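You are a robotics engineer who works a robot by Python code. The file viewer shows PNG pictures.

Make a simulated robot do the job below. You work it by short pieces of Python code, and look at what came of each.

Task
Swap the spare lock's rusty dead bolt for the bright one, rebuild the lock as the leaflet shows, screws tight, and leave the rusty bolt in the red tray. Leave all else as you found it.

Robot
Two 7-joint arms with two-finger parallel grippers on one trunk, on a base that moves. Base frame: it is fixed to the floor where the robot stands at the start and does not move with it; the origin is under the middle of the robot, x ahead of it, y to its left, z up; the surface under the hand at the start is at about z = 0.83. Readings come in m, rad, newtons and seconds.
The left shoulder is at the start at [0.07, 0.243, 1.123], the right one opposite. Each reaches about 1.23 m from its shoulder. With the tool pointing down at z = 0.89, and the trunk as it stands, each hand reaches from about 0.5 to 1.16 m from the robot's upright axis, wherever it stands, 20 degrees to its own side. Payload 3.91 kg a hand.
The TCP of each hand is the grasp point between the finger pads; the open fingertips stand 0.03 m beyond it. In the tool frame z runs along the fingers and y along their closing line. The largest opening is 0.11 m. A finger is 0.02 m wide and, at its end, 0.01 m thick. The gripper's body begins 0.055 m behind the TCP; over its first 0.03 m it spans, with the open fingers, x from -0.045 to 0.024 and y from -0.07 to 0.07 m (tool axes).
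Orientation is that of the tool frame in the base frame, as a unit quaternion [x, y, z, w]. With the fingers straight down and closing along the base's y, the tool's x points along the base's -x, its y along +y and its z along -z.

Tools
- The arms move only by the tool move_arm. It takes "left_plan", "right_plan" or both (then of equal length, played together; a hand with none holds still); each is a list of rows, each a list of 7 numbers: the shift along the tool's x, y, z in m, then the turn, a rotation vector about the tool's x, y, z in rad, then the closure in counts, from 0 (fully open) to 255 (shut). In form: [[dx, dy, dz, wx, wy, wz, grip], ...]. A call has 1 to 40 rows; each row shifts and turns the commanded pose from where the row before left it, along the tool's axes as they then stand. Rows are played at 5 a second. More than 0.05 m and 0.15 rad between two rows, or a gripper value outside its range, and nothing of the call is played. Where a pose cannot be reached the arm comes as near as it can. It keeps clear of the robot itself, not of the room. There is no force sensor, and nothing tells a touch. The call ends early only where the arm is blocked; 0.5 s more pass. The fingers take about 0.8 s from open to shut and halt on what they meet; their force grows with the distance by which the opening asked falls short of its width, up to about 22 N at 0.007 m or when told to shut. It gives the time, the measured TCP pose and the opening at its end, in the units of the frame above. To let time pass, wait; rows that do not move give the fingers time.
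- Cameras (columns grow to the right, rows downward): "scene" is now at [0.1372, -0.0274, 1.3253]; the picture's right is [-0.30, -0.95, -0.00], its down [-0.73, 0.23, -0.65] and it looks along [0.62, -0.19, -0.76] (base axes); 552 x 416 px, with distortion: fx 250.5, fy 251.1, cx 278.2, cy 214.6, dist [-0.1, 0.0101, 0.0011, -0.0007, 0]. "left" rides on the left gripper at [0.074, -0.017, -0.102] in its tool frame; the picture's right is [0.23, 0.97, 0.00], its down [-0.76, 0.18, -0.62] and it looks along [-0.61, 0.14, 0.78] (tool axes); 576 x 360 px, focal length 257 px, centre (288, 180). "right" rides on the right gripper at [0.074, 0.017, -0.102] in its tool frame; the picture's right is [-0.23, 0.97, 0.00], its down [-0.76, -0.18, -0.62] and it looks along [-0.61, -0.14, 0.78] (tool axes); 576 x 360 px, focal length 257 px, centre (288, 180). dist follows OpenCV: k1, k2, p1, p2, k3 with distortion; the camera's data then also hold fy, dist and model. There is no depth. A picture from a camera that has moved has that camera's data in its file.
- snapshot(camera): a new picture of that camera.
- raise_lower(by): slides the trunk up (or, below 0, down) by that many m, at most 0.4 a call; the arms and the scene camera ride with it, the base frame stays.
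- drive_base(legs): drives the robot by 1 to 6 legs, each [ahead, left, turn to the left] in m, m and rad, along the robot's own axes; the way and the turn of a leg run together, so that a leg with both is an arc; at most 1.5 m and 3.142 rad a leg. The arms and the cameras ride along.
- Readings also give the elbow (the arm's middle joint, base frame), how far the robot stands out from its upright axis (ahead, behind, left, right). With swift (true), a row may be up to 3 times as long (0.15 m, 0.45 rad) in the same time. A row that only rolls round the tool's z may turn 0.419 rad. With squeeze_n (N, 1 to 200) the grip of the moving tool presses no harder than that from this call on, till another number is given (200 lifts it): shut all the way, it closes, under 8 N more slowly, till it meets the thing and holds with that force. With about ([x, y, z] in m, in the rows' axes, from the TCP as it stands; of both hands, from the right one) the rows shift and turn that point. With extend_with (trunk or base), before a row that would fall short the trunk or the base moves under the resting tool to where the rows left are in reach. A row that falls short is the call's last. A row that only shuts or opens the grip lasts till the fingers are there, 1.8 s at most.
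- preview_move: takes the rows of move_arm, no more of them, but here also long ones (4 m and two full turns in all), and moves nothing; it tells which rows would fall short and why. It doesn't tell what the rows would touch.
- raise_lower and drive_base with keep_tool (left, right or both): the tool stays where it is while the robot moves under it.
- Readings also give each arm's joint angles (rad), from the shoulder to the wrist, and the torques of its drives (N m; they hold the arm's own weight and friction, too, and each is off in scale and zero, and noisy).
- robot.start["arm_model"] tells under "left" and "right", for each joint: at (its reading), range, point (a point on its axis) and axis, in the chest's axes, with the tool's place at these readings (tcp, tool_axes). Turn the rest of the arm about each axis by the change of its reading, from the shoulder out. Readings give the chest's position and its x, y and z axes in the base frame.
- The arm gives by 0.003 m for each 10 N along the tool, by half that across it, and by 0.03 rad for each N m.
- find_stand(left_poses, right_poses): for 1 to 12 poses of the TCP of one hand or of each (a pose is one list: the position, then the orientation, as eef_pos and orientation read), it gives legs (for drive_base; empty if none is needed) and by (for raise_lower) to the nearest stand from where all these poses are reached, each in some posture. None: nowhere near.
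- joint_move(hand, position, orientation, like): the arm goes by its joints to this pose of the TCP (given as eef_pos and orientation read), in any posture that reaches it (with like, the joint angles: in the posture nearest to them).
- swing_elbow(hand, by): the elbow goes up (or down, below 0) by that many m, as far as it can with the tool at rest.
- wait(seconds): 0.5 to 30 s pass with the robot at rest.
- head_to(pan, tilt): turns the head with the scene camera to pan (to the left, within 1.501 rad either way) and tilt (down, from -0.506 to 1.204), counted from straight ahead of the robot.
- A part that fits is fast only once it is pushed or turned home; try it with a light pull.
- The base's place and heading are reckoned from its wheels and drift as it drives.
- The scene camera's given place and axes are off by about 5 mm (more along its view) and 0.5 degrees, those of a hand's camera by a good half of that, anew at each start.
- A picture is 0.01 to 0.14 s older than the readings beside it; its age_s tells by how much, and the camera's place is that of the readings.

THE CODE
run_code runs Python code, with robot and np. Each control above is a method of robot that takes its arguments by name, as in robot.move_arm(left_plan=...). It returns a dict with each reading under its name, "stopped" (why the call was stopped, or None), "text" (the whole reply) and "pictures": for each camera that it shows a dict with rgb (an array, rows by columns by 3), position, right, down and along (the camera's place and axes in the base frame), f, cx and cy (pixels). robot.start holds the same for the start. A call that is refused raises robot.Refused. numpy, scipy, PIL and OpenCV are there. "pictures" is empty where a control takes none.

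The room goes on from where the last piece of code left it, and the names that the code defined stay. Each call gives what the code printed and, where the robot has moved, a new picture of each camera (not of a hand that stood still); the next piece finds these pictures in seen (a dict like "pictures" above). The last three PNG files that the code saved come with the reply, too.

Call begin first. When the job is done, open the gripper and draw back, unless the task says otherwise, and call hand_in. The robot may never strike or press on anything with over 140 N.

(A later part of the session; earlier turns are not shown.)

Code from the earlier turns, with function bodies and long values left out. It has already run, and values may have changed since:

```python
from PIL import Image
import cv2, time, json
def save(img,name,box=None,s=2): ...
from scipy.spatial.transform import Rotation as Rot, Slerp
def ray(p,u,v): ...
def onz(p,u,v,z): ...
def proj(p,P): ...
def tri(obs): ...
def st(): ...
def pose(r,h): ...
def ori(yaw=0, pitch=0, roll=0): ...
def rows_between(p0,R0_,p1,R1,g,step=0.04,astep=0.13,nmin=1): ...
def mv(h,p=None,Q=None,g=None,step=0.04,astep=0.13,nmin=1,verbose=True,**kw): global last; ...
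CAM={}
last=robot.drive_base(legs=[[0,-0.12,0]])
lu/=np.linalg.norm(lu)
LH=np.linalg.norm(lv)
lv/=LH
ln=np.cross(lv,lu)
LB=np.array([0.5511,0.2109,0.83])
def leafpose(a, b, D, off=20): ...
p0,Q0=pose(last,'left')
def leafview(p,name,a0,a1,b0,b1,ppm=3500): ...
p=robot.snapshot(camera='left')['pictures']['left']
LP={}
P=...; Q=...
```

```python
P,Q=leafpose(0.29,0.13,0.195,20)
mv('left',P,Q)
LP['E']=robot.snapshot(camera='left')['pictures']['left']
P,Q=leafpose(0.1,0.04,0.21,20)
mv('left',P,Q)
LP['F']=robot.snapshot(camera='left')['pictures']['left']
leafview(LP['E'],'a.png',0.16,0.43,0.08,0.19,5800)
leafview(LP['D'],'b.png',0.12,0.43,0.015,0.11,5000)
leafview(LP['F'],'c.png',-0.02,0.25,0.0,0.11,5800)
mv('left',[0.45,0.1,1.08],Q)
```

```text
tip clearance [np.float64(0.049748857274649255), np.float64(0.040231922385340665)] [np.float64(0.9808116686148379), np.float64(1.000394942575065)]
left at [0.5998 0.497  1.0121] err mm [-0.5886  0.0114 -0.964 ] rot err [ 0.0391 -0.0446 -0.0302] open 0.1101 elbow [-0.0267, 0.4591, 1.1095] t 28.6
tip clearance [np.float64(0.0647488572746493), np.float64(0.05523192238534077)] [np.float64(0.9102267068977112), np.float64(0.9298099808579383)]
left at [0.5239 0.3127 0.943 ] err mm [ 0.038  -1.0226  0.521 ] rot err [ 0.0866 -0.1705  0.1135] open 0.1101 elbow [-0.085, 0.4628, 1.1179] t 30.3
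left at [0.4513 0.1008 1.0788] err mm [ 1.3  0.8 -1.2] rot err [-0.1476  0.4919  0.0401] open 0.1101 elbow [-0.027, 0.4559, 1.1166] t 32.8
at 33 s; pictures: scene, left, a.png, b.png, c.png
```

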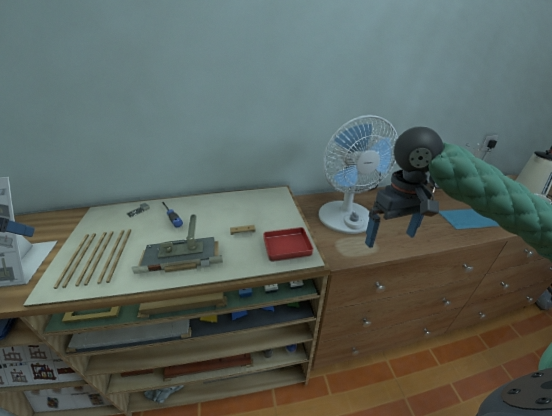

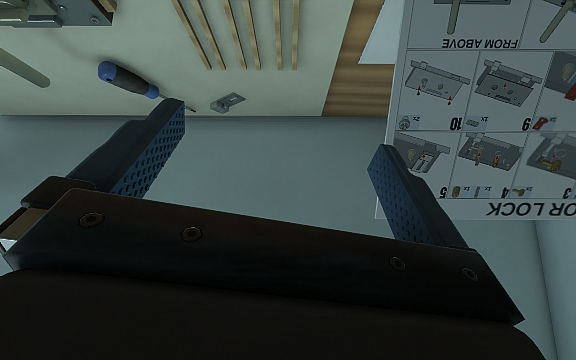

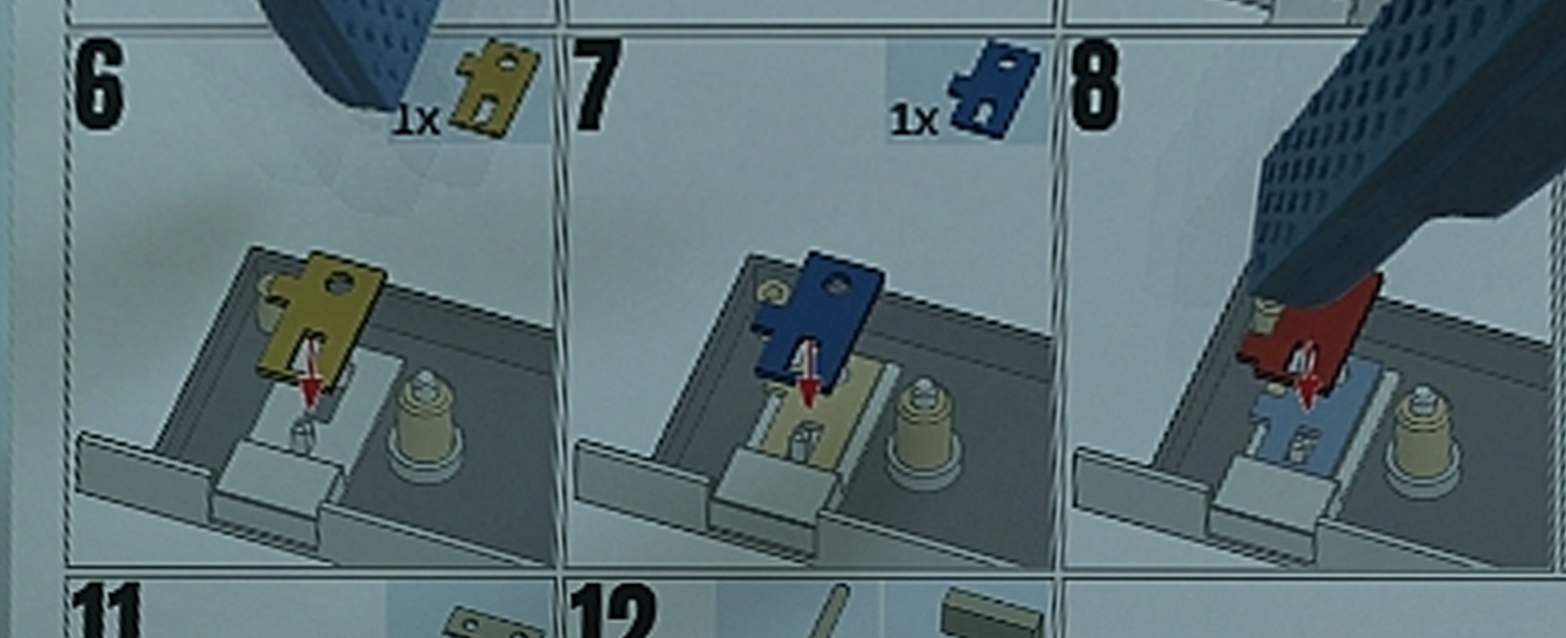

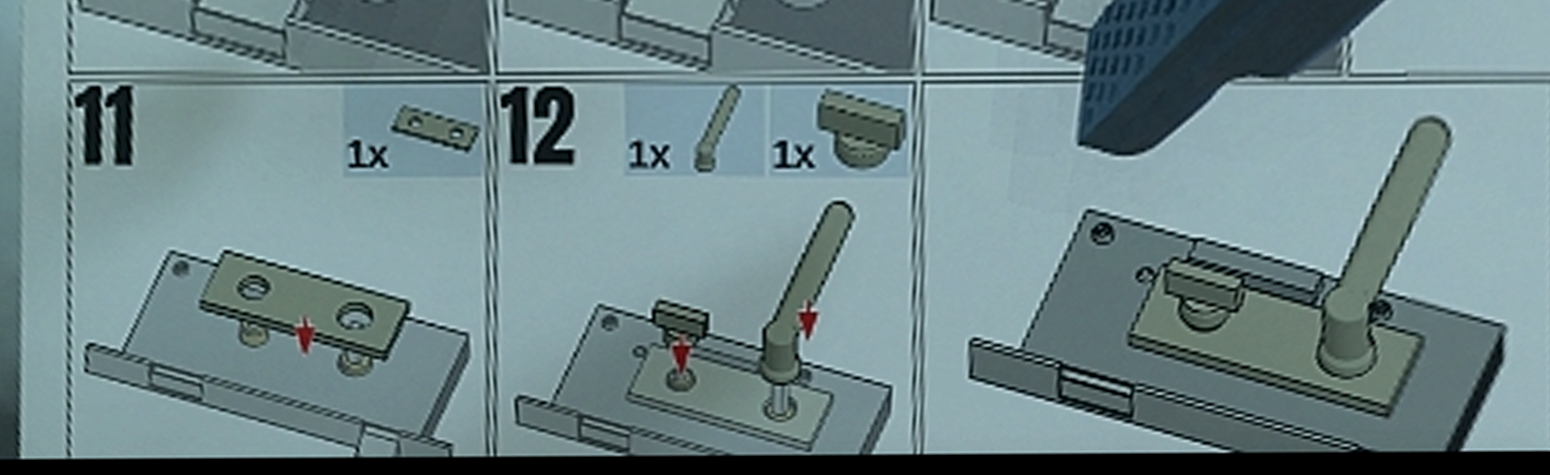

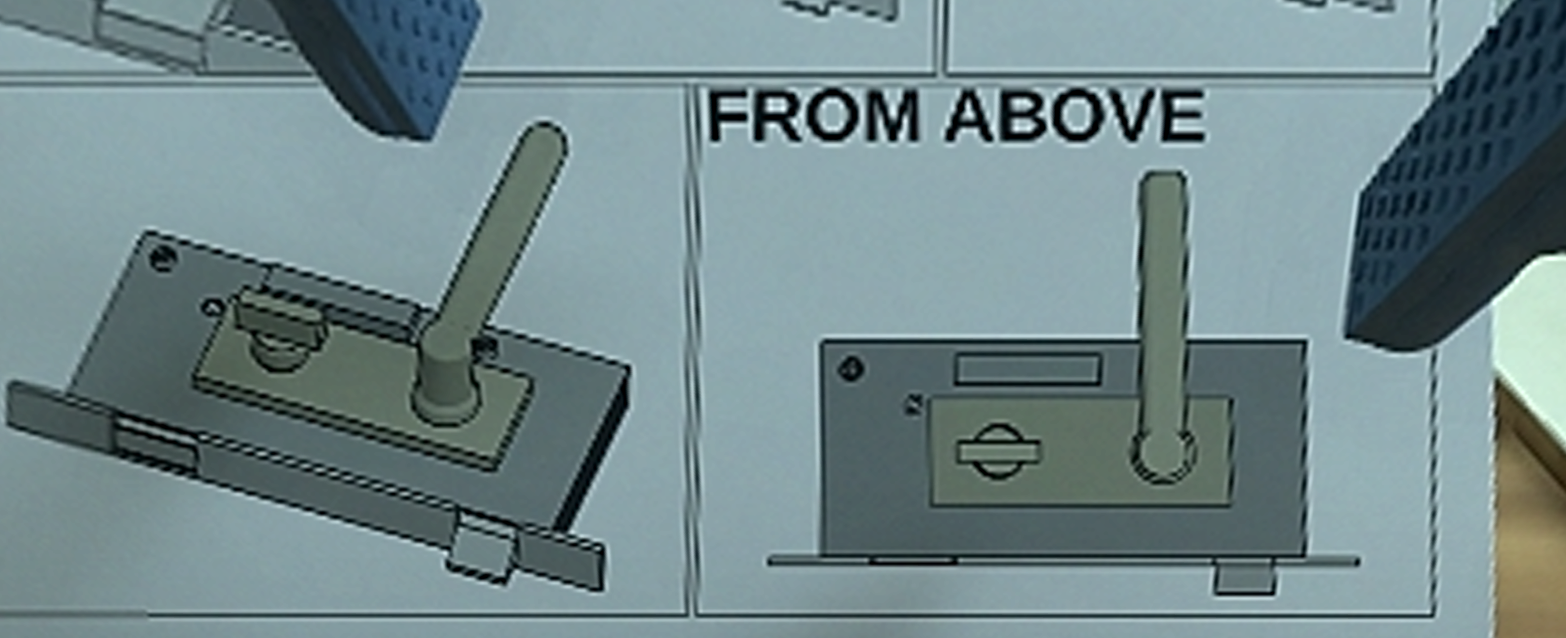

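```python
mv('left',[0.45,-0.12,1.1],ori(0,10))
last=robot.raise_lower(by=0.1)
last=robot.drive_base(legs=[[0.06,0.12,-0.1]])
last=robot.head_to(pan=0,tilt=0.75)
print(last['text'])
```

```text
left at [ 0.4471 -0.121   1.101 ] err mm [-2.9 -1.   1. ] rot err [ 0.3524 -0.3266 -0.0842] open 0.1101 elbow [0.2382, 0.3281, 1.1414] t 34.5
time: 39.4
left_eef_pos: [0.5301, -0.0691, 1.2016]
left_orientation: [0.051, 0.995, -0.003, 0.089]
left_opening: 0.1101
left_joint angles: [1.588, 0.901, -1.223, 2.159, 1.602, -1.808, 1.236]
left_joint torques: [36.77, 0.02, 22.85, 0.43, -0.08, -0.22, -0.97]
left_elbow: [0.3657, 0.3999, 1.2417]
right_eef_pos: [0.32, -0.6614, 1.0981]
right_orientation: [0.046, 0.999, 0.0, -0.001]
right_opening: 0.1098
right_joint angles: [0.492, 1.304, -0.206, 2.395, 1.625, -1.943, 0.925]
right_joint torques: [13.94, 35.07, 13.36, 0.8, 0.04, 0.2, -0.32]
right_elbow: [-0.027, -0.9785, 1.1084]
trunk travel left (down, up): [-0.667, 0.273]
robot x, y, heading: [-0.1298, -0.2028, -0.096]
stands out: [0.676, 0.27, 0.731, 0.859]
chest position: [-0.1196, -0.2067, 1.222]
chest axes: [[0.9956, -0.0939, -0.0072], [0.0939, 0.9956, 0.0013], [0.007, -0.002, 1.0]]
head pan, tilt: [0.0, 0.752]
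at 39 s; pictures: scene, right, left
```

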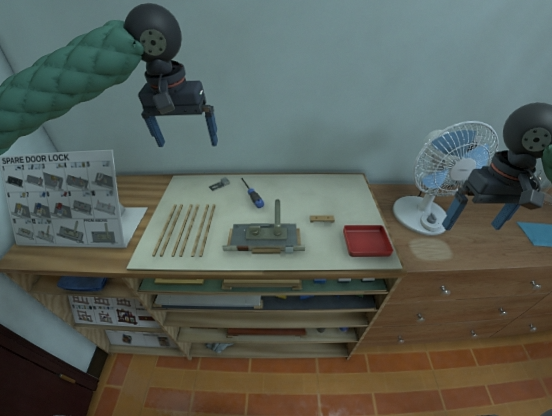

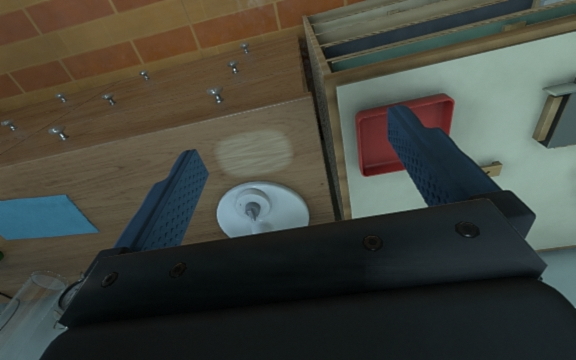

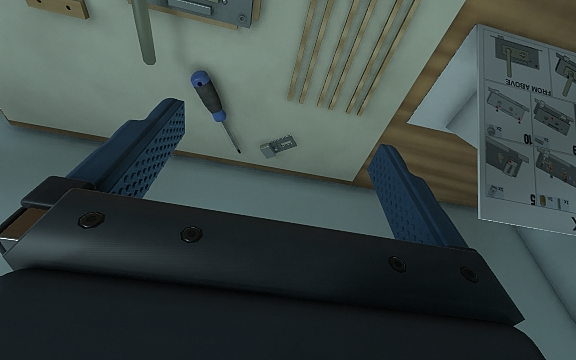

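```python
V={}
def snap(h,key=None):
    global last
    r=robot.snapshot(camera=h);p=r['pictures'][h]
    if h in('left','right') and h+'_eef_pos' in r:
        p['tcp']=np.array(r[h+'_eef_pos']);p['quat']=np.array(r[h+'_orientation']);p['hand']=h;p['open']=r[h+'_opening']
    if key is not None: V[key]=p
    return p
def viewpose(h,X,Q,D,uv=(288,90)):
    Rc=Q*CAM[h][1]
    d=np.array([(uv[0]-288)/257.4,(uv[1]-180)/257.4,1]);d/=np.linalg.norm(d)
    C=np.array(X)-Rc.apply(d)*D
    return C-Q.apply(CAM[h][0])
def tipz(P,Q): return min((P+Q.apply([a,s*0.065,0.03]))[2] for s in(-1,1) for a in(-.01,.01))
def rot180(p,s=2.5,gain=1.3,box=None):
    im=Image.fromarray(np.clip(p['rgb']*gain,0,255).astype(np.uint8))
    if box: im=im.crop(box)
    return np.array(im.resize((int(im.width*s),int(im.height*s)),Image.BICUBIC))[::-1,::-1]
LC=np.array([0.54,-0.24,0.86])
for k,(yaw,pit) in enumerate([(-20,0),(-60,0),(30,0)]):
    Q=ori(yaw,pit);P=viewpose('left',LC,Q,0.25)
    print(P,tipz(P,Q))
    mv('left',P,Q)
    p=snap('left','l%d'%k)
    save(np.clip(p['rgb']*1.3,0,255),'abc'[k]+'.png',(100,0,476,210),4)
print(p.keys())
```

```text
[ 0.5329 -0.2396  0.9931] 0.9630973480274408
left at [ 0.5343 -0.2396  0.9908] err mm [ 1.4112  0.037  -2.2973] rot err [-0.2456 -0.073   0.077 ] open 0.1101 elbow [0.4495, 0.2566, 1.1368] t 41.9
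[ 0.5348 -0.2352  0.9931] 0.9630973480274406
left at [ 0.5337 -0.2333  0.993 ] err mm [-1.0858  1.8509 -0.0973] rot err [ 0.1718  0.2975 -0.3562] open 0.1101 elbow [0.4502, 0.2602, 1.1502] t 43.4
[ 0.5352 -0.2452  0.9931] 0.9630973480274406
left at [ 0.5342 -0.245   0.9937] err mm [-0.9509  0.2142  0.6027] rot err [ 0.2808 -0.1621  0.2689] open 0.1101 elbow [0.4489, 0.2499, 1.1241] t 47.0
dict_keys(['position', 'right', 'down', 'along', 'f', 'cx', 'cy', 'age_s', 'rgb'])
at 47 s; pictures: scene, left, a.png, b.png, c.png
```

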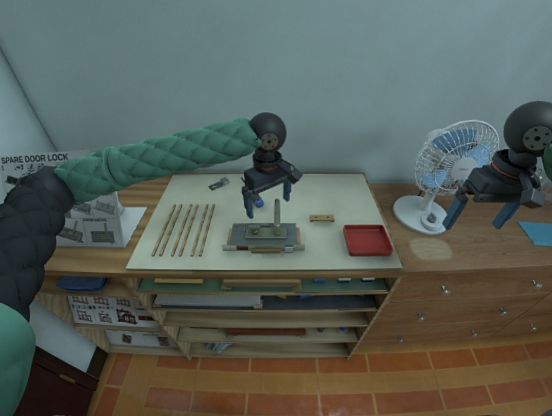

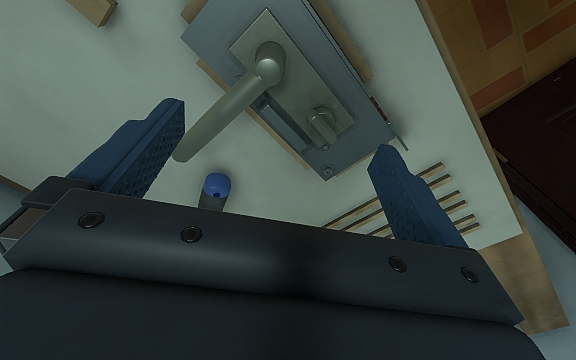

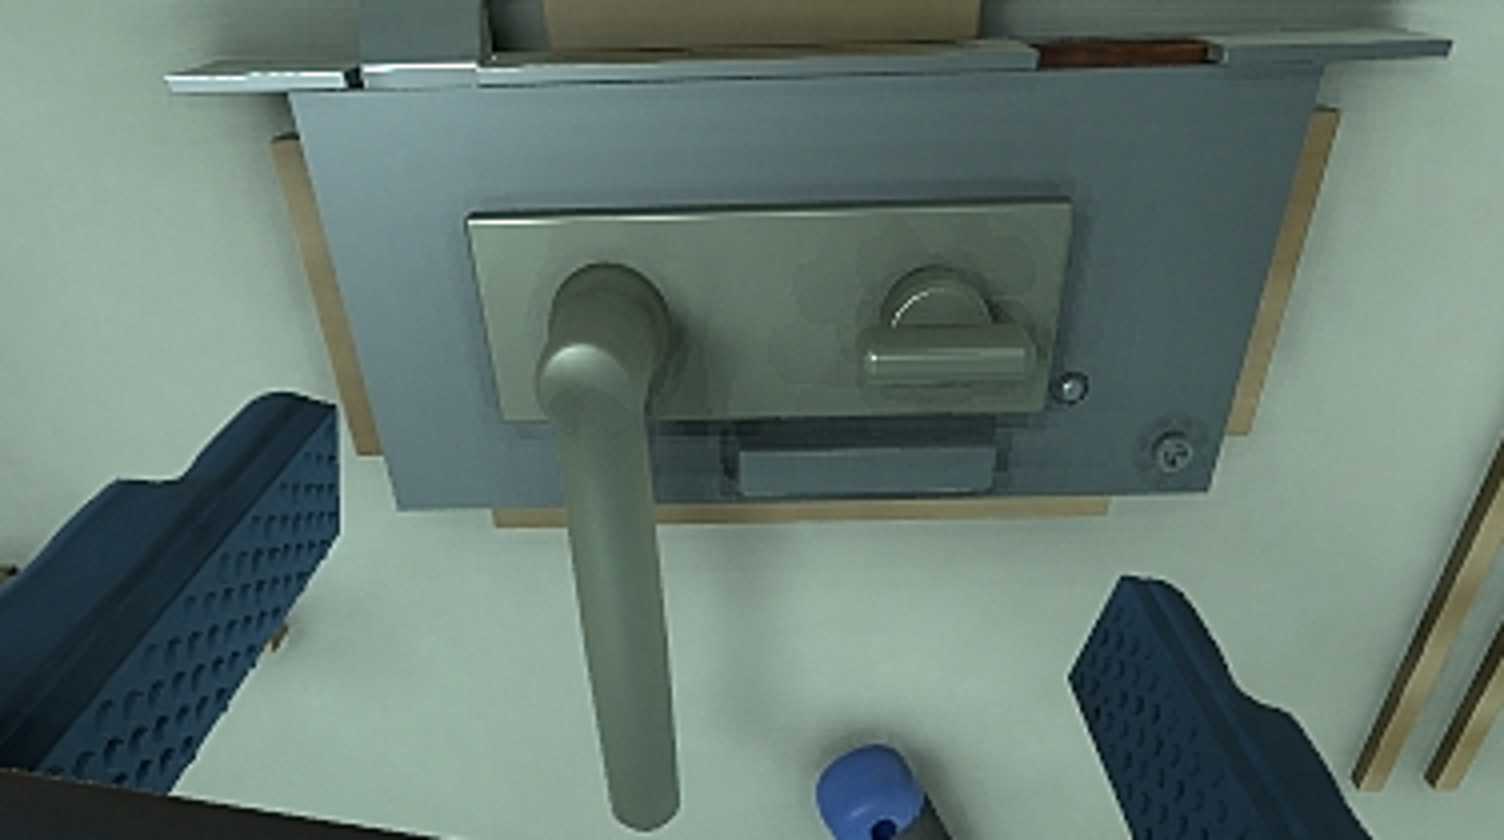

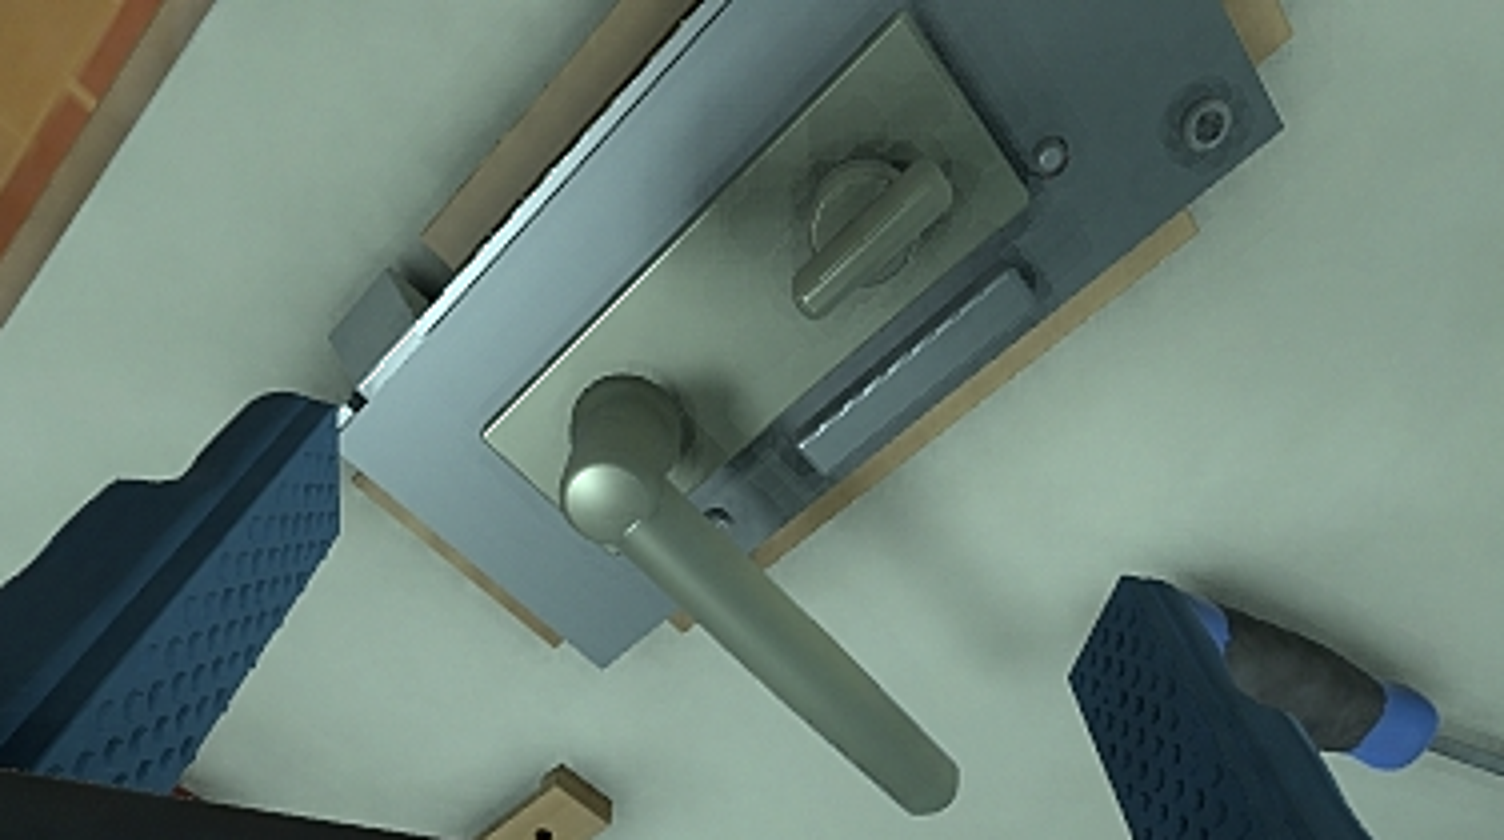

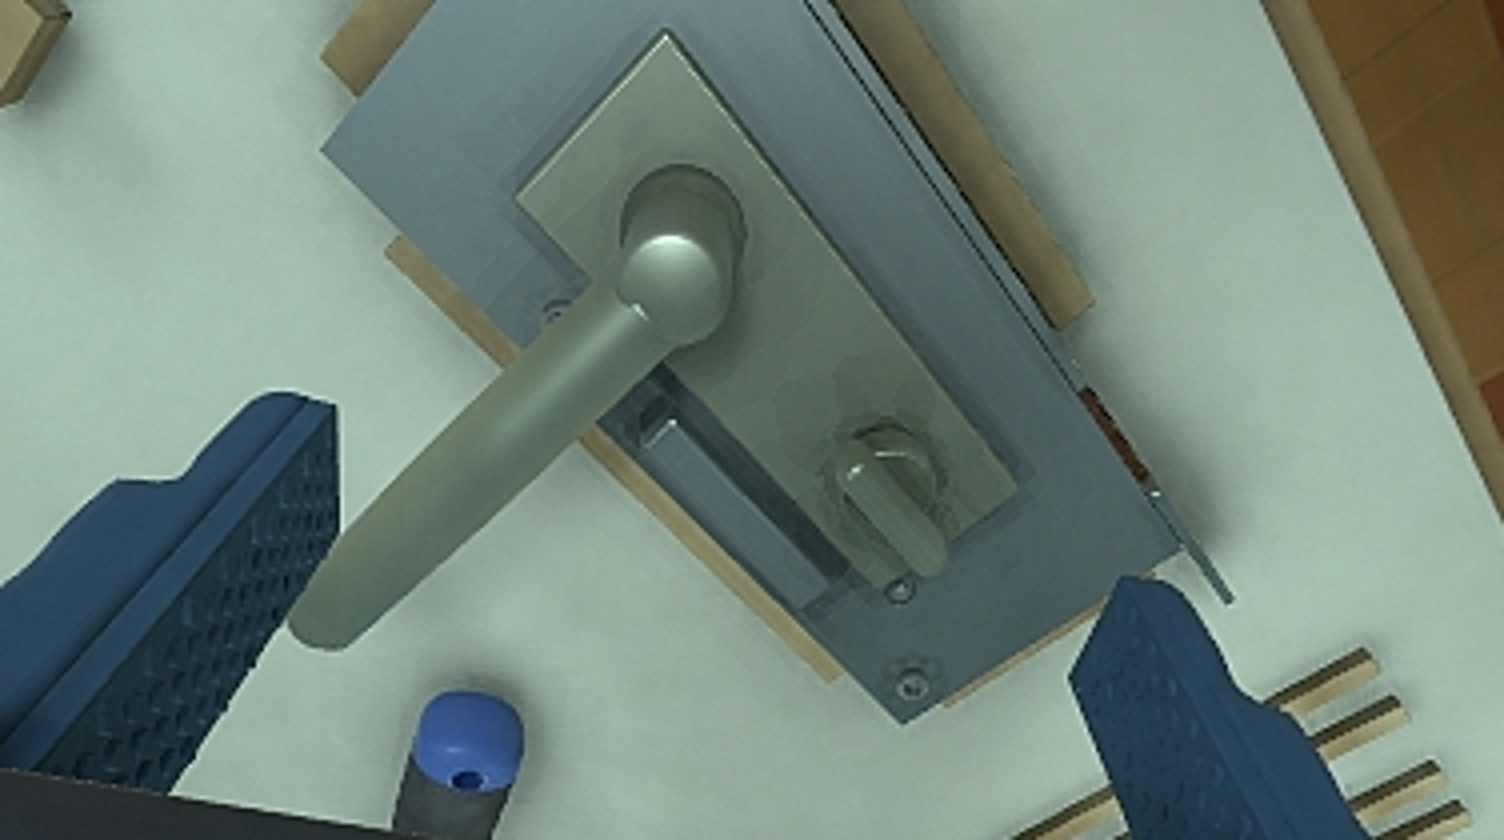

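```python
def snap(h,key=None):
    p=robot.snapshot(camera=h)['pictures'][h];p['hand']=h
    if h in('left','right'):
        p['tcp']=np.array(last[h+'_eef_pos']);p['quat']=np.array(last[h+'_orientation'])
    if key is not None: V[key]=p
    return p
for k in ['l0','l1','l2']: V[k]['hand']='left'
LC=np.array([0.545,-0.24,0.86])
for k,(yaw,pit) in zip([3,4,5,6,7],[(75,0),(-20,25),(-20,-20),(-110,0),(-190,0)]):
    Q=ori(yaw,pit);P=viewpose('left',LC,Q,0.27)
    p0,Q0=pose(last,'left')
    pv=robot.preview_move(left_plan=rows_between(p0,Q0,P,Q,0))['text']
    print(P,tipz(P,Q),pv)
    if not pv.startswith('every'): continue
    mv('left',P,Q)
    p=snap('left','l%d'%k)
for k,n in zip([3,4,5],'abc'):
    if 'l%d'%k in V: save(np.clip(V['l%d'%k]['rgb']*1.3,0,255),n+'.png',(100,0,476,210),4)
```

```text
[ 0.5451 -0.2537  1.012 ] 0.9819680629597818 every row is in reach
left at [ 0.5445 -0.2533  1.0137] err mm [-0.5561  0.4381  1.7319] rot err [ 0.0697 -0.0909  0.2978] open 0.1101 elbow [0.457, 0.2366, 1.12] t 48.9
[ 0.4721 -0.2173  0.9921] 0.9607124176562356 every row is in reach
left at [ 0.4744 -0.216   0.9914] err mm [ 2.275   1.3172 -0.7278] rot err [-0.1799 -0.1016 -0.5763] open 0.1101 elbow [0.4263, 0.3141, 1.1654] t 52.2
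[ 0.5809 -0.2569  1.0073] 0.9757259260759182 every row is in reach
left at [ 0.5804 -0.2568  1.0065] err mm [-0.5021  0.1088 -0.8369] rot err [-0.3836  0.407   0.2069] open 0.1101 elbow [0.4777, 0.2006, 1.1785] t 54.1
[ 0.5461 -0.2263  1.012 ] 0.9819680629597818 every row is in reach
left at [ 0.5452 -0.2282  1.0126] err mm [-0.9415 -1.8907  0.6319] rot err [ 0.      0.     -0.0441] open 0.1101 elbow [0.4499, 0.2686, 1.1796] t 57.0
[ 0.5587 -0.2387  1.012 ] 0.9819680629597818 every row is in reach
left at [ 0.5599 -0.2377  1.011 ] err mm [ 1.2191  1.0467 -0.9681] rot err [ 0.1142 -0.01    0.0158] open 0.1101 elbow [0.4582, 0.2596, 1.1932] t 59.9
at 60 s; pictures: scene, left, a.png, b.png, c.png
```

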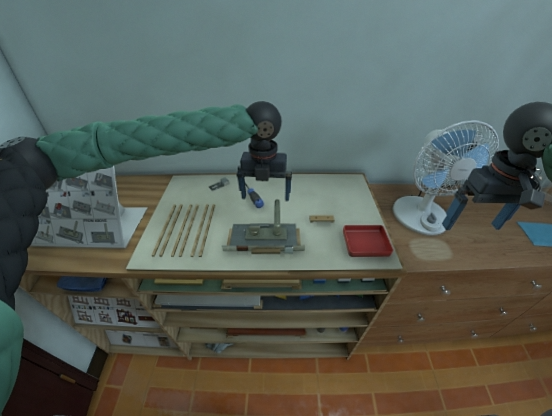

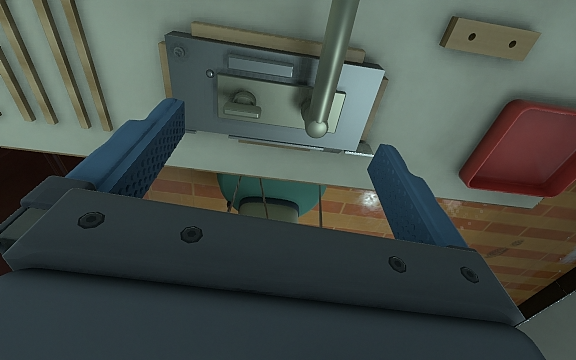

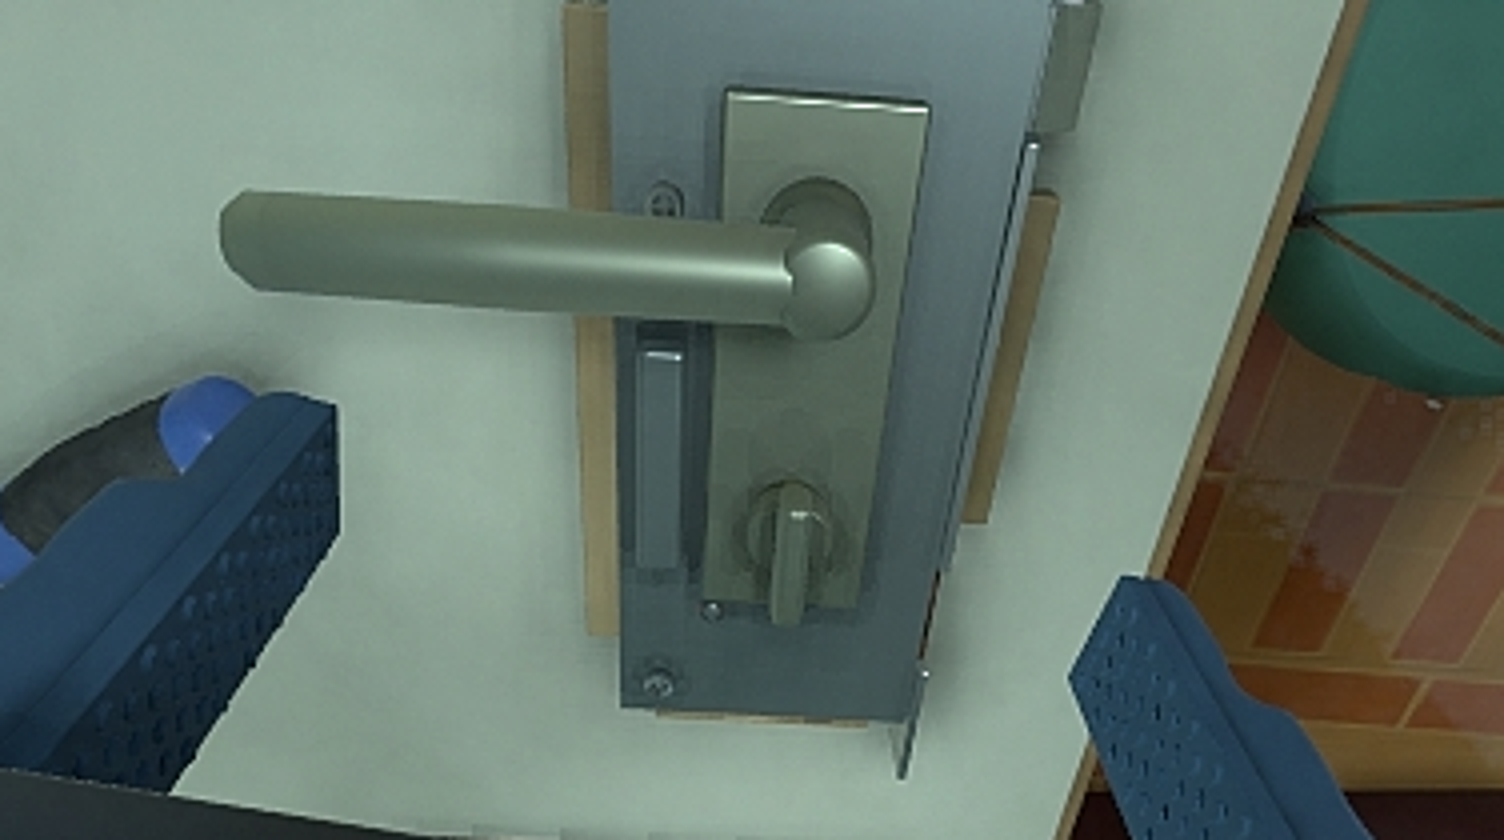

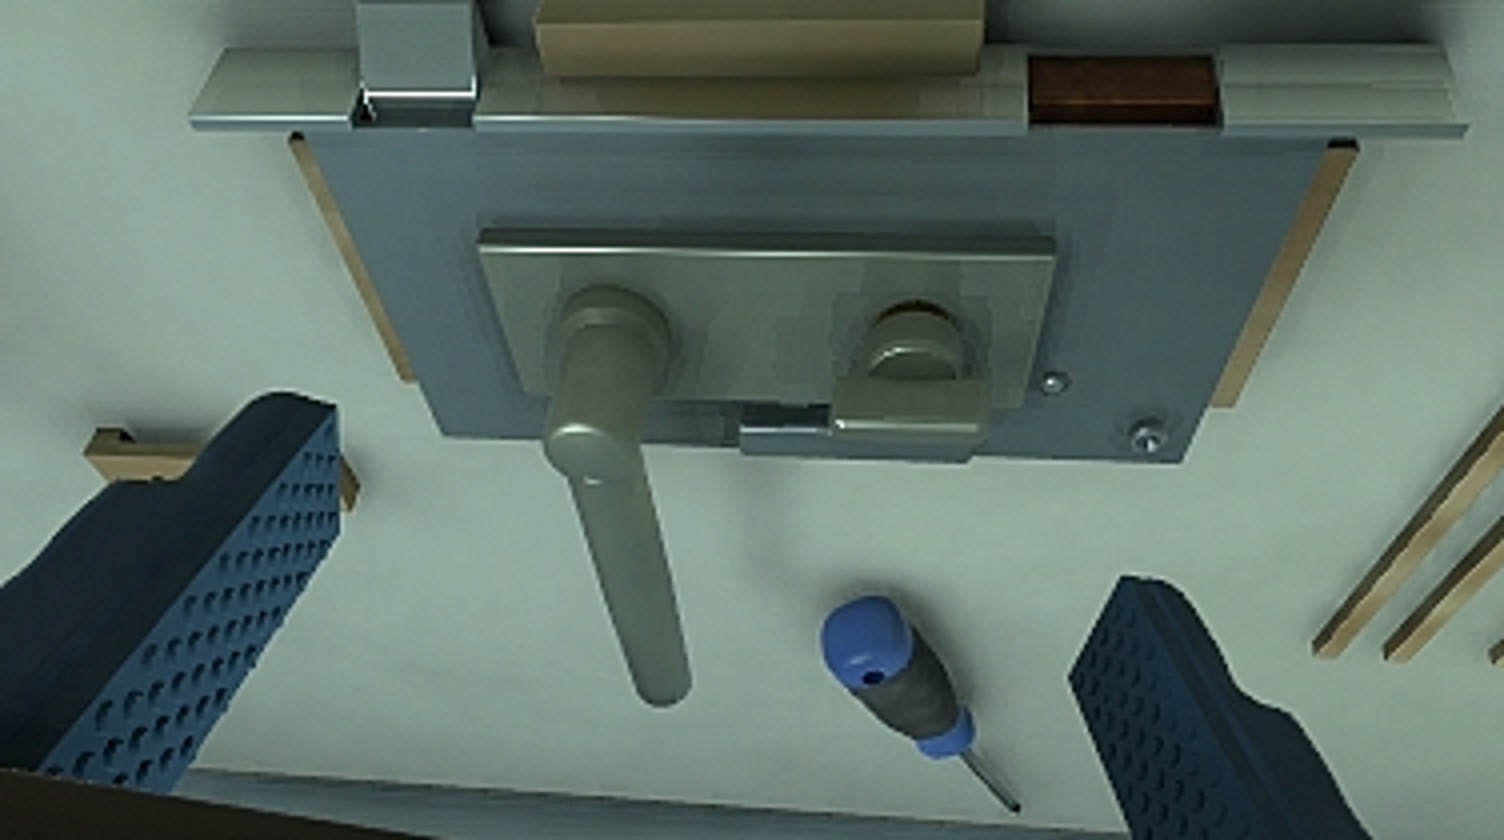

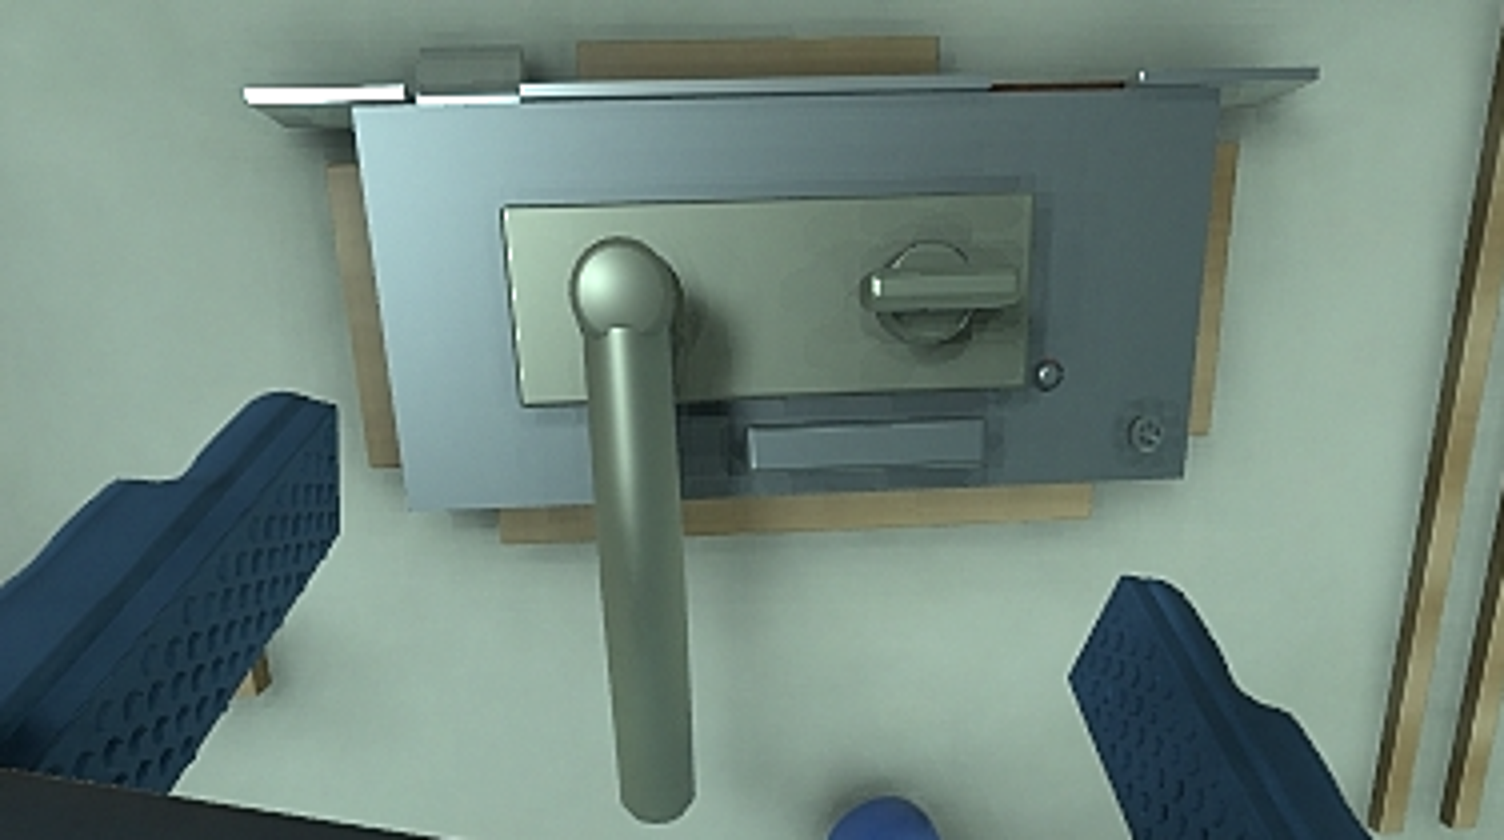

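```python
for k,n in zip([6,7],'ab'):
    save(np.clip(V['l%d'%k]['rgb']*1.3,0,255),n+'.png',(100,0,476,210),4)
```

```text
at 60 s; pictures: a.png, b.png
```

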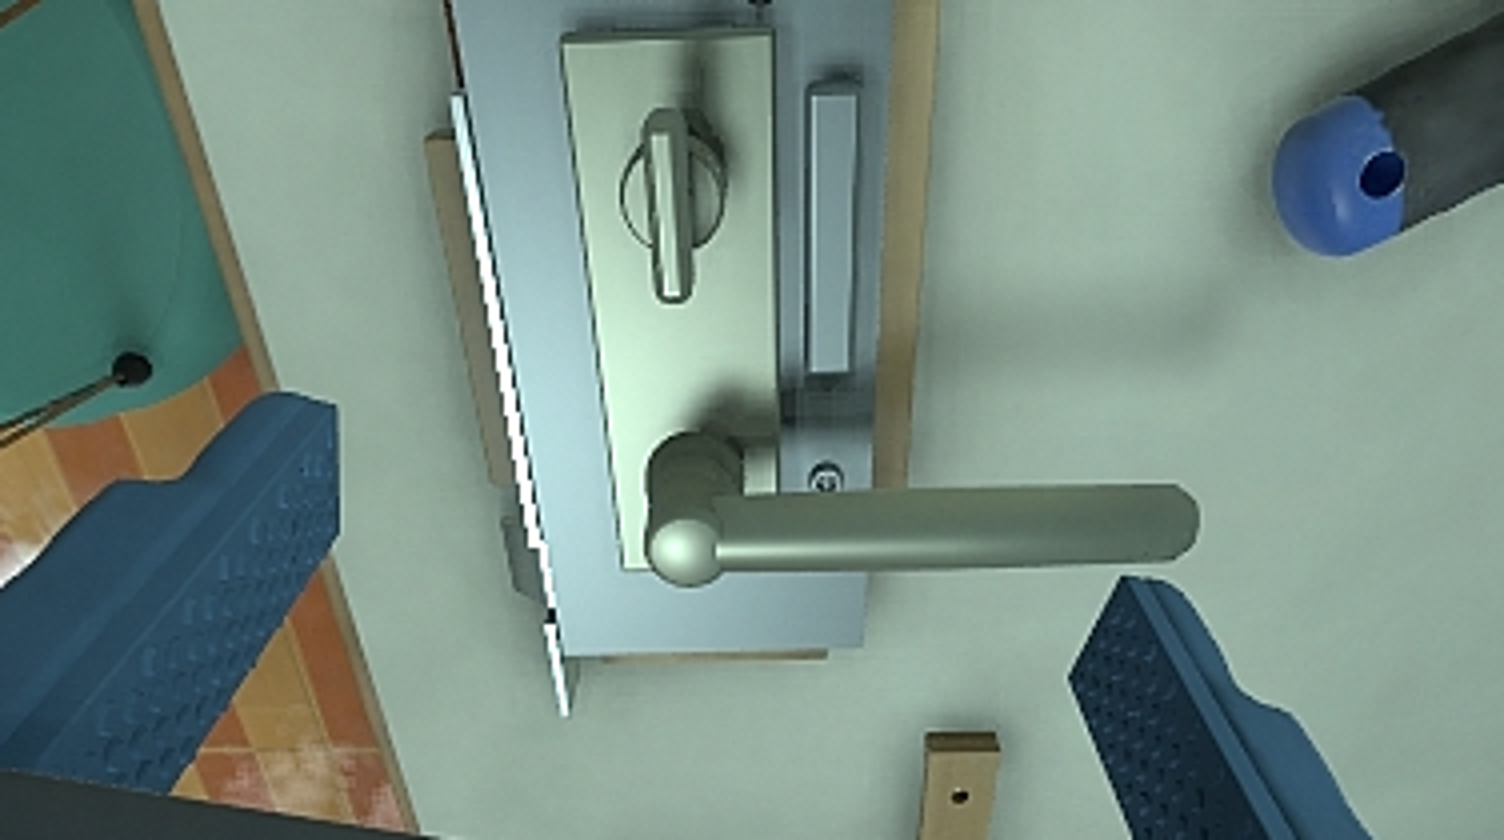

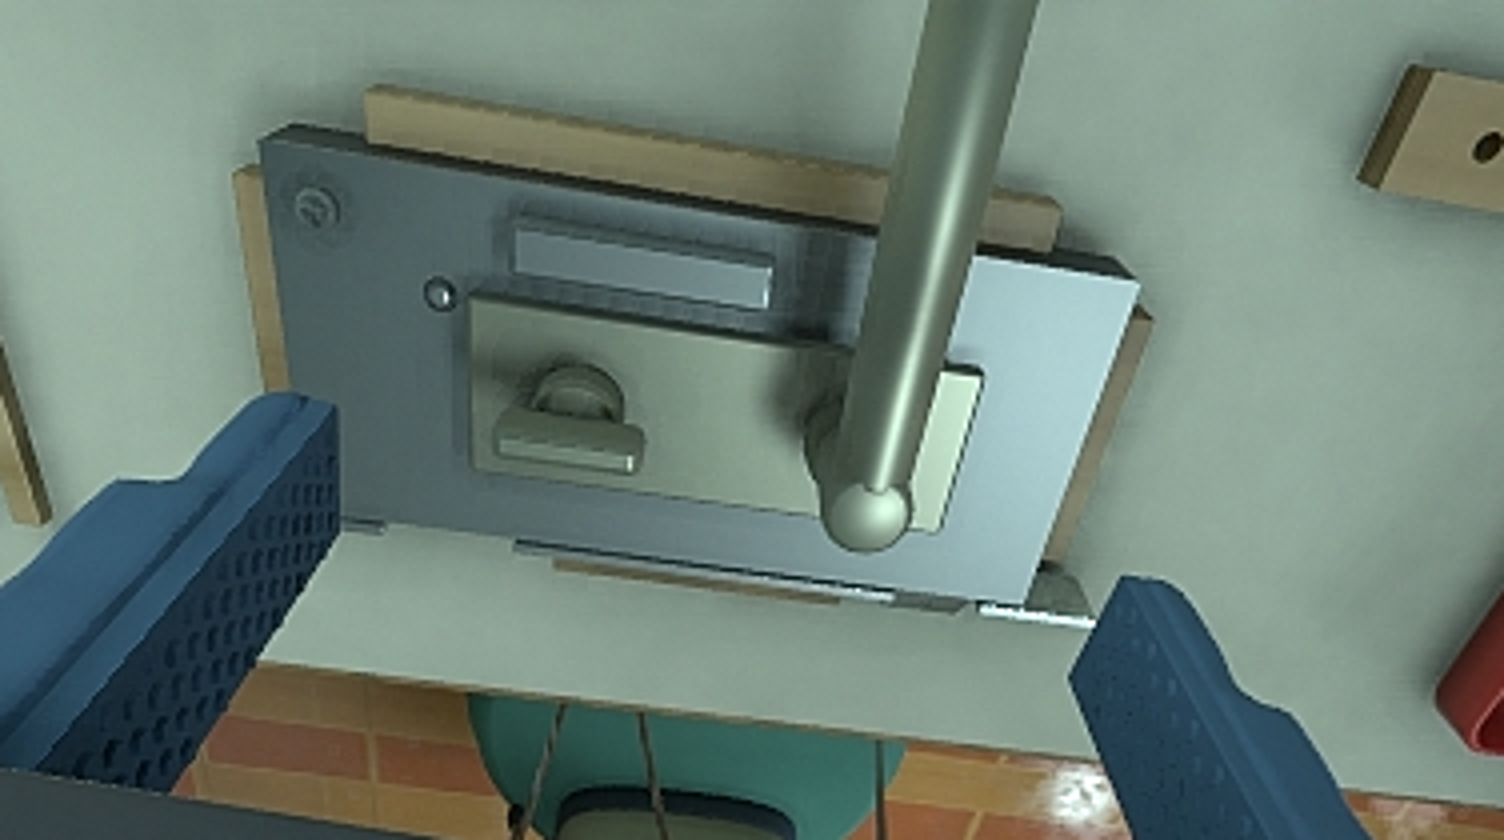

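```python
from scipy.optimize import least_squares
obsL={
'l0':dict(A=(1208,491),B=(398,510),S1=(1173,454),PIN=(1070,386),WL=(1108,514),WR=(494,527),D=(290,93)),
'l1':dict(A=(1284,126),B=(603,669),S1=(1210,123),PIN=(1050,156),WL=(1199,230),WR=(684,633)),
'l2':dict(A=(903,724),B=(320,150),S1=(912,686),PIN=(900,589),WL=(836,683),WR=(385,254)),
'l3':dict(A=(621,707),S1=(658,685),PIN=(711,610),WL=(587,635),S2=(663,205)),
'l4':dict(A=(1182,463),B=(441,435),S1=(1148,439),PIN=(1053,382)),
'l5':dict(A=(1184,477),B=(408,511),S1=(1147,433),PIN=(1047,374),WL=(1090,517),WR=(501,543),D=(353,107)),
'l6':dict(B=(863,647),S2=(826,482),D=(566,656)),
'l7':dict(A=(260,143),B=(1140,284),S1=(315,208),PIN=(440,294),WL=(365,92),WR=(1062,208),D=(1026,603))}
OB=[(k,n,100+x/4,y/4) for k,d in obsL.items() for n,(x,y) in d.items()]
def camR(p):
    M=np.stack([p['right'],p['down'],p['along']],1);U,_,Vt=np.linalg.svd(M);return U@Vt
DEL={'left':np.zeros(6),'right':np.zeros(6)}
def fix(p,d=None):
    if p['hand'] not in DEL: return p
    if d is None:d=DEL[p['hand']]
    R=camR(p);q=dict(p);q['position']=p['position']+R@d[:3];R2=R@Rot.from_rotvec(d[3:6]).as_matrix()
    q['right'],q['down'],q['along']=R2.T
    if len(d)>6:q['f']=p['f']*(1+d[6])
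    return q
def ba(OB,hands=('left',),nd=6,pv=False):
    names=sorted({o[1] for o in OB});views=sorted({o[0] for o in OB})
    X0=np.array([tri([(V[k],u,v) for k,n,u,v in OB if n==m])[0] for m in names])
    nh=len(hands)*nd
    def res(x):
        D={h:x[i*nd:(i+1)*nd] for i,h in enumerate(hands)}
        X=x[nh:nh+3*len(names)].reshape(-1,3);E=x[nh+3*len(names):].reshape(-1,6)
        C={}
        for i,k in enumerate(views):
            C[k]=fix(V[k],D.get(V[k]['hand']))
            if pv:C[k]=fix(C[k],E[i])
        r=[(proj(C[k],X[names.index(n)])[0]-(u,v))/0.35 for k,n,u,v in OB]
        pr=[D[h]/np.array([.004]*3+[.006]*3+[.01])[:nd] for h in hands]
        if pv:pr.append((E/np.array([.0003]*3+[.001]*3)).ravel())
        return np.concatenate(r+pr)
    x0=np.concatenate([np.zeros(nh),X0.ravel(),np.zeros(6*len(views) if pv else 0)])
    s=least_squares(res,x0,x_scale=1e-3)
    r=s.fun[:2*len(OB)].reshape(-1,2)*0.35
    cov=np.linalg.inv(s.jac.T@s.jac)
    print('rms px',np.sqrt((r**2).mean()),'before',np.sqrt(((res(x0)[:2*len(OB)]*.35)**2).mean()))
    print('delta',s.x[:nh]*1000,'\n  sd',np.sqrt(np.diag(cov))[:nh]*1000)
    X=dict(zip(names,s.x[nh:nh+3*len(names)].reshape(-1,3)))
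    return s.x[:nh],X,r,s.x[nh+3*len(names):].reshape(-1,6)
d,X,rr,E=ba(OB)
for o,q in zip(OB,rr):print(o[:2],q)
print(X)
d7,X7,rr,E=ba(OB,nd=7)
d,X,rr,E=ba(OB,pv=True);print(X,E*1000)
```

```text
rms px 0.5018246856924232 before 1.5616746952196157
delta [ 3.3566  4.5657 -7.6839  1.2597 -1.4702 -6.7408] 
  sd [0.7901 0.9333 2.4779 2.0151 3.1858 3.7475]
('l0', 'A') [-0.2033 -0.1805]
('l0', 'B') [ 0.2195 -0.3868]
('l0', 'S1') [ 0.137  -0.3385]
('l0', 'PIN') [-0.0043  0.2711]
('l0', 'WL') [-0.4905 -0.3023]
('l0', 'WR') [ 0.5116 -0.3211]
('l0', 'D') [-0.3938  0.5061]
('l1', 'A') [-0.1086  0.1894]
('l1', 'B') [-0.4042  0.2153]
('l1', 'S1') [-0.295  0.489]
('l1', 'PIN') [-0.1403  0.1763]
('l1', 'WL') [ 0.1771 -0.0271]
('l1', 'WR') [-0.413   0.0131]
('l2', 'A') [0.2245 0.8737]
('l2', 'B') [-0.1779  0.569 ]
('l2', 'S1') [0.2215 0.7628]
('l2', 'PIN') [0.2137 0.9795]
('l2', 'WL') [-1.4007  0.5391]
('l2', 'WR') [-0.1232  0.3691]
('l3', 'A') [1.2365 0.784 ]
('l3', 'S1') [0.8005 0.5586]
('l3', 'PIN') [1.1172 0.4926]
('l3', 'WL') [1.4875 0.4638]
('l3', 'S2') [0.4258 0.009 ]
('l4', 'A') [-0.2436 -0.1252]
('l4', 'B') [-0.1501  0.1031]
('l4', 'S1') [ 0.0788 -0.3171]
('l4', 'PIN') [-0.0189 -0.5184]
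('l5', 'A') [-0.8056 -0.5125]
('l5', 'B') [ 0.138  -0.5216]
('l5', 'S1') [-0.267   0.1011]
('l5', 'PIN') [-0.465  -0.0102]
('l5', 'WL') [-0.2987 -0.4595]
('l5', 'WR') [ 0.0969 -0.2418]
('l5', 'D') [-0.4266  0.174 ]
('l6', 'B') [-0.3328 -0.5154]
('l6', 'S2') [0.5033 0.0174]
('l6', 'D') [-0.5589 -1.177 ]
('l7', 'A') [-0.2178 -0.9041]
('l7', 'B') [ 0.6885 -0.2447]
('l7', 'S1') [ 0.1122 -0.5261]
('l7', 'PIN') [ 0.2975 -0.5914]
('l7', 'WL') [-0.4636 -0.4054]
('l7', 'WR') [ 0.5343 -0.0731]
('l7', 'D') [-0.1957  0.3278]
{'A': array([ 0.5885, -0.1273,  0.8618]), 'B': array([ 0.5705, -0.3332,  0.8624]), 'D': array([ 0.4789, -0.3255,  0.8623]), 'PIN': array([ 0.5578, -0.1637,  0.8614]), 'S1': array([ 0.576 , -0.138 ,  0.8643]), 'S2': array([ 0.564 , -0.2767,  0.8654]), 'WL': array([ 0.5979, -0.1488,  0.8513]), 'WR': array([ 0.5836, -0.3133,  0.8514])}
rms px 0.5016867824832748 before 1.5616746952196157
delta [ 3.3474  4.5259 -7.7151  1.3733 -1.4019 -6.8256  1.0037] 
  sd [0.7907 0.9505 2.48   2.0755 3.1973 3.766  4.3644]
rms px 0.2755449968705366 before 1.561674695219612
delta [ 3.0851  3.799  -3.8814  2.8613 -1.4948 -4.2952] 
  sd [0.9822 1.3525 3.0296 2.735  3.9387 4.5231]
{'A': array([ 0.5882, -0.1292,  0.862 ]), 'B': array([ 0.5702, -0.332 ,  0.8623]), 'D': array([ 0.4797, -0.3244,  0.8617]), 'PIN': array([ 0.5578, -0.165 ,  0.8617]), 'S1': array([ 0.5759, -0.1398,  0.8645]), 'S2': array([ 0.5631, -0.2756,  0.8652]), 'WL': array([ 0.5974, -0.1504,  0.8517]), 'WR': array([ 0.5831, -0.3125,  0.8517])} [[-0.0679 -0.0077  0.1277  0.147  -0.0246 -0.4195]
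 [-0.0548  0.1697 -0.032  -0.4531 -0.2281  0.1323]
 [-0.1688  0.3734 -0.1965 -1.172  -0.7154  0.3183]
 [ 0.5177  0.2409  0.0687 -0.896   1.8118  0.1022]
 [-0.1198 -0.1061  0.0304  0.2072 -0.3064 -0.5145]
 [-0.1478 -0.1384  0.333   0.2213 -0.4035 -0.6187]
 [-0.09   -0.368  -0.0576  1.3029 -0.3791  0.2617]
 [ 0.1486 -0.1425 -0.2958  0.722   0.2039  0.6189]]
at 60 s; pictures: none, as the robot has not moved
```

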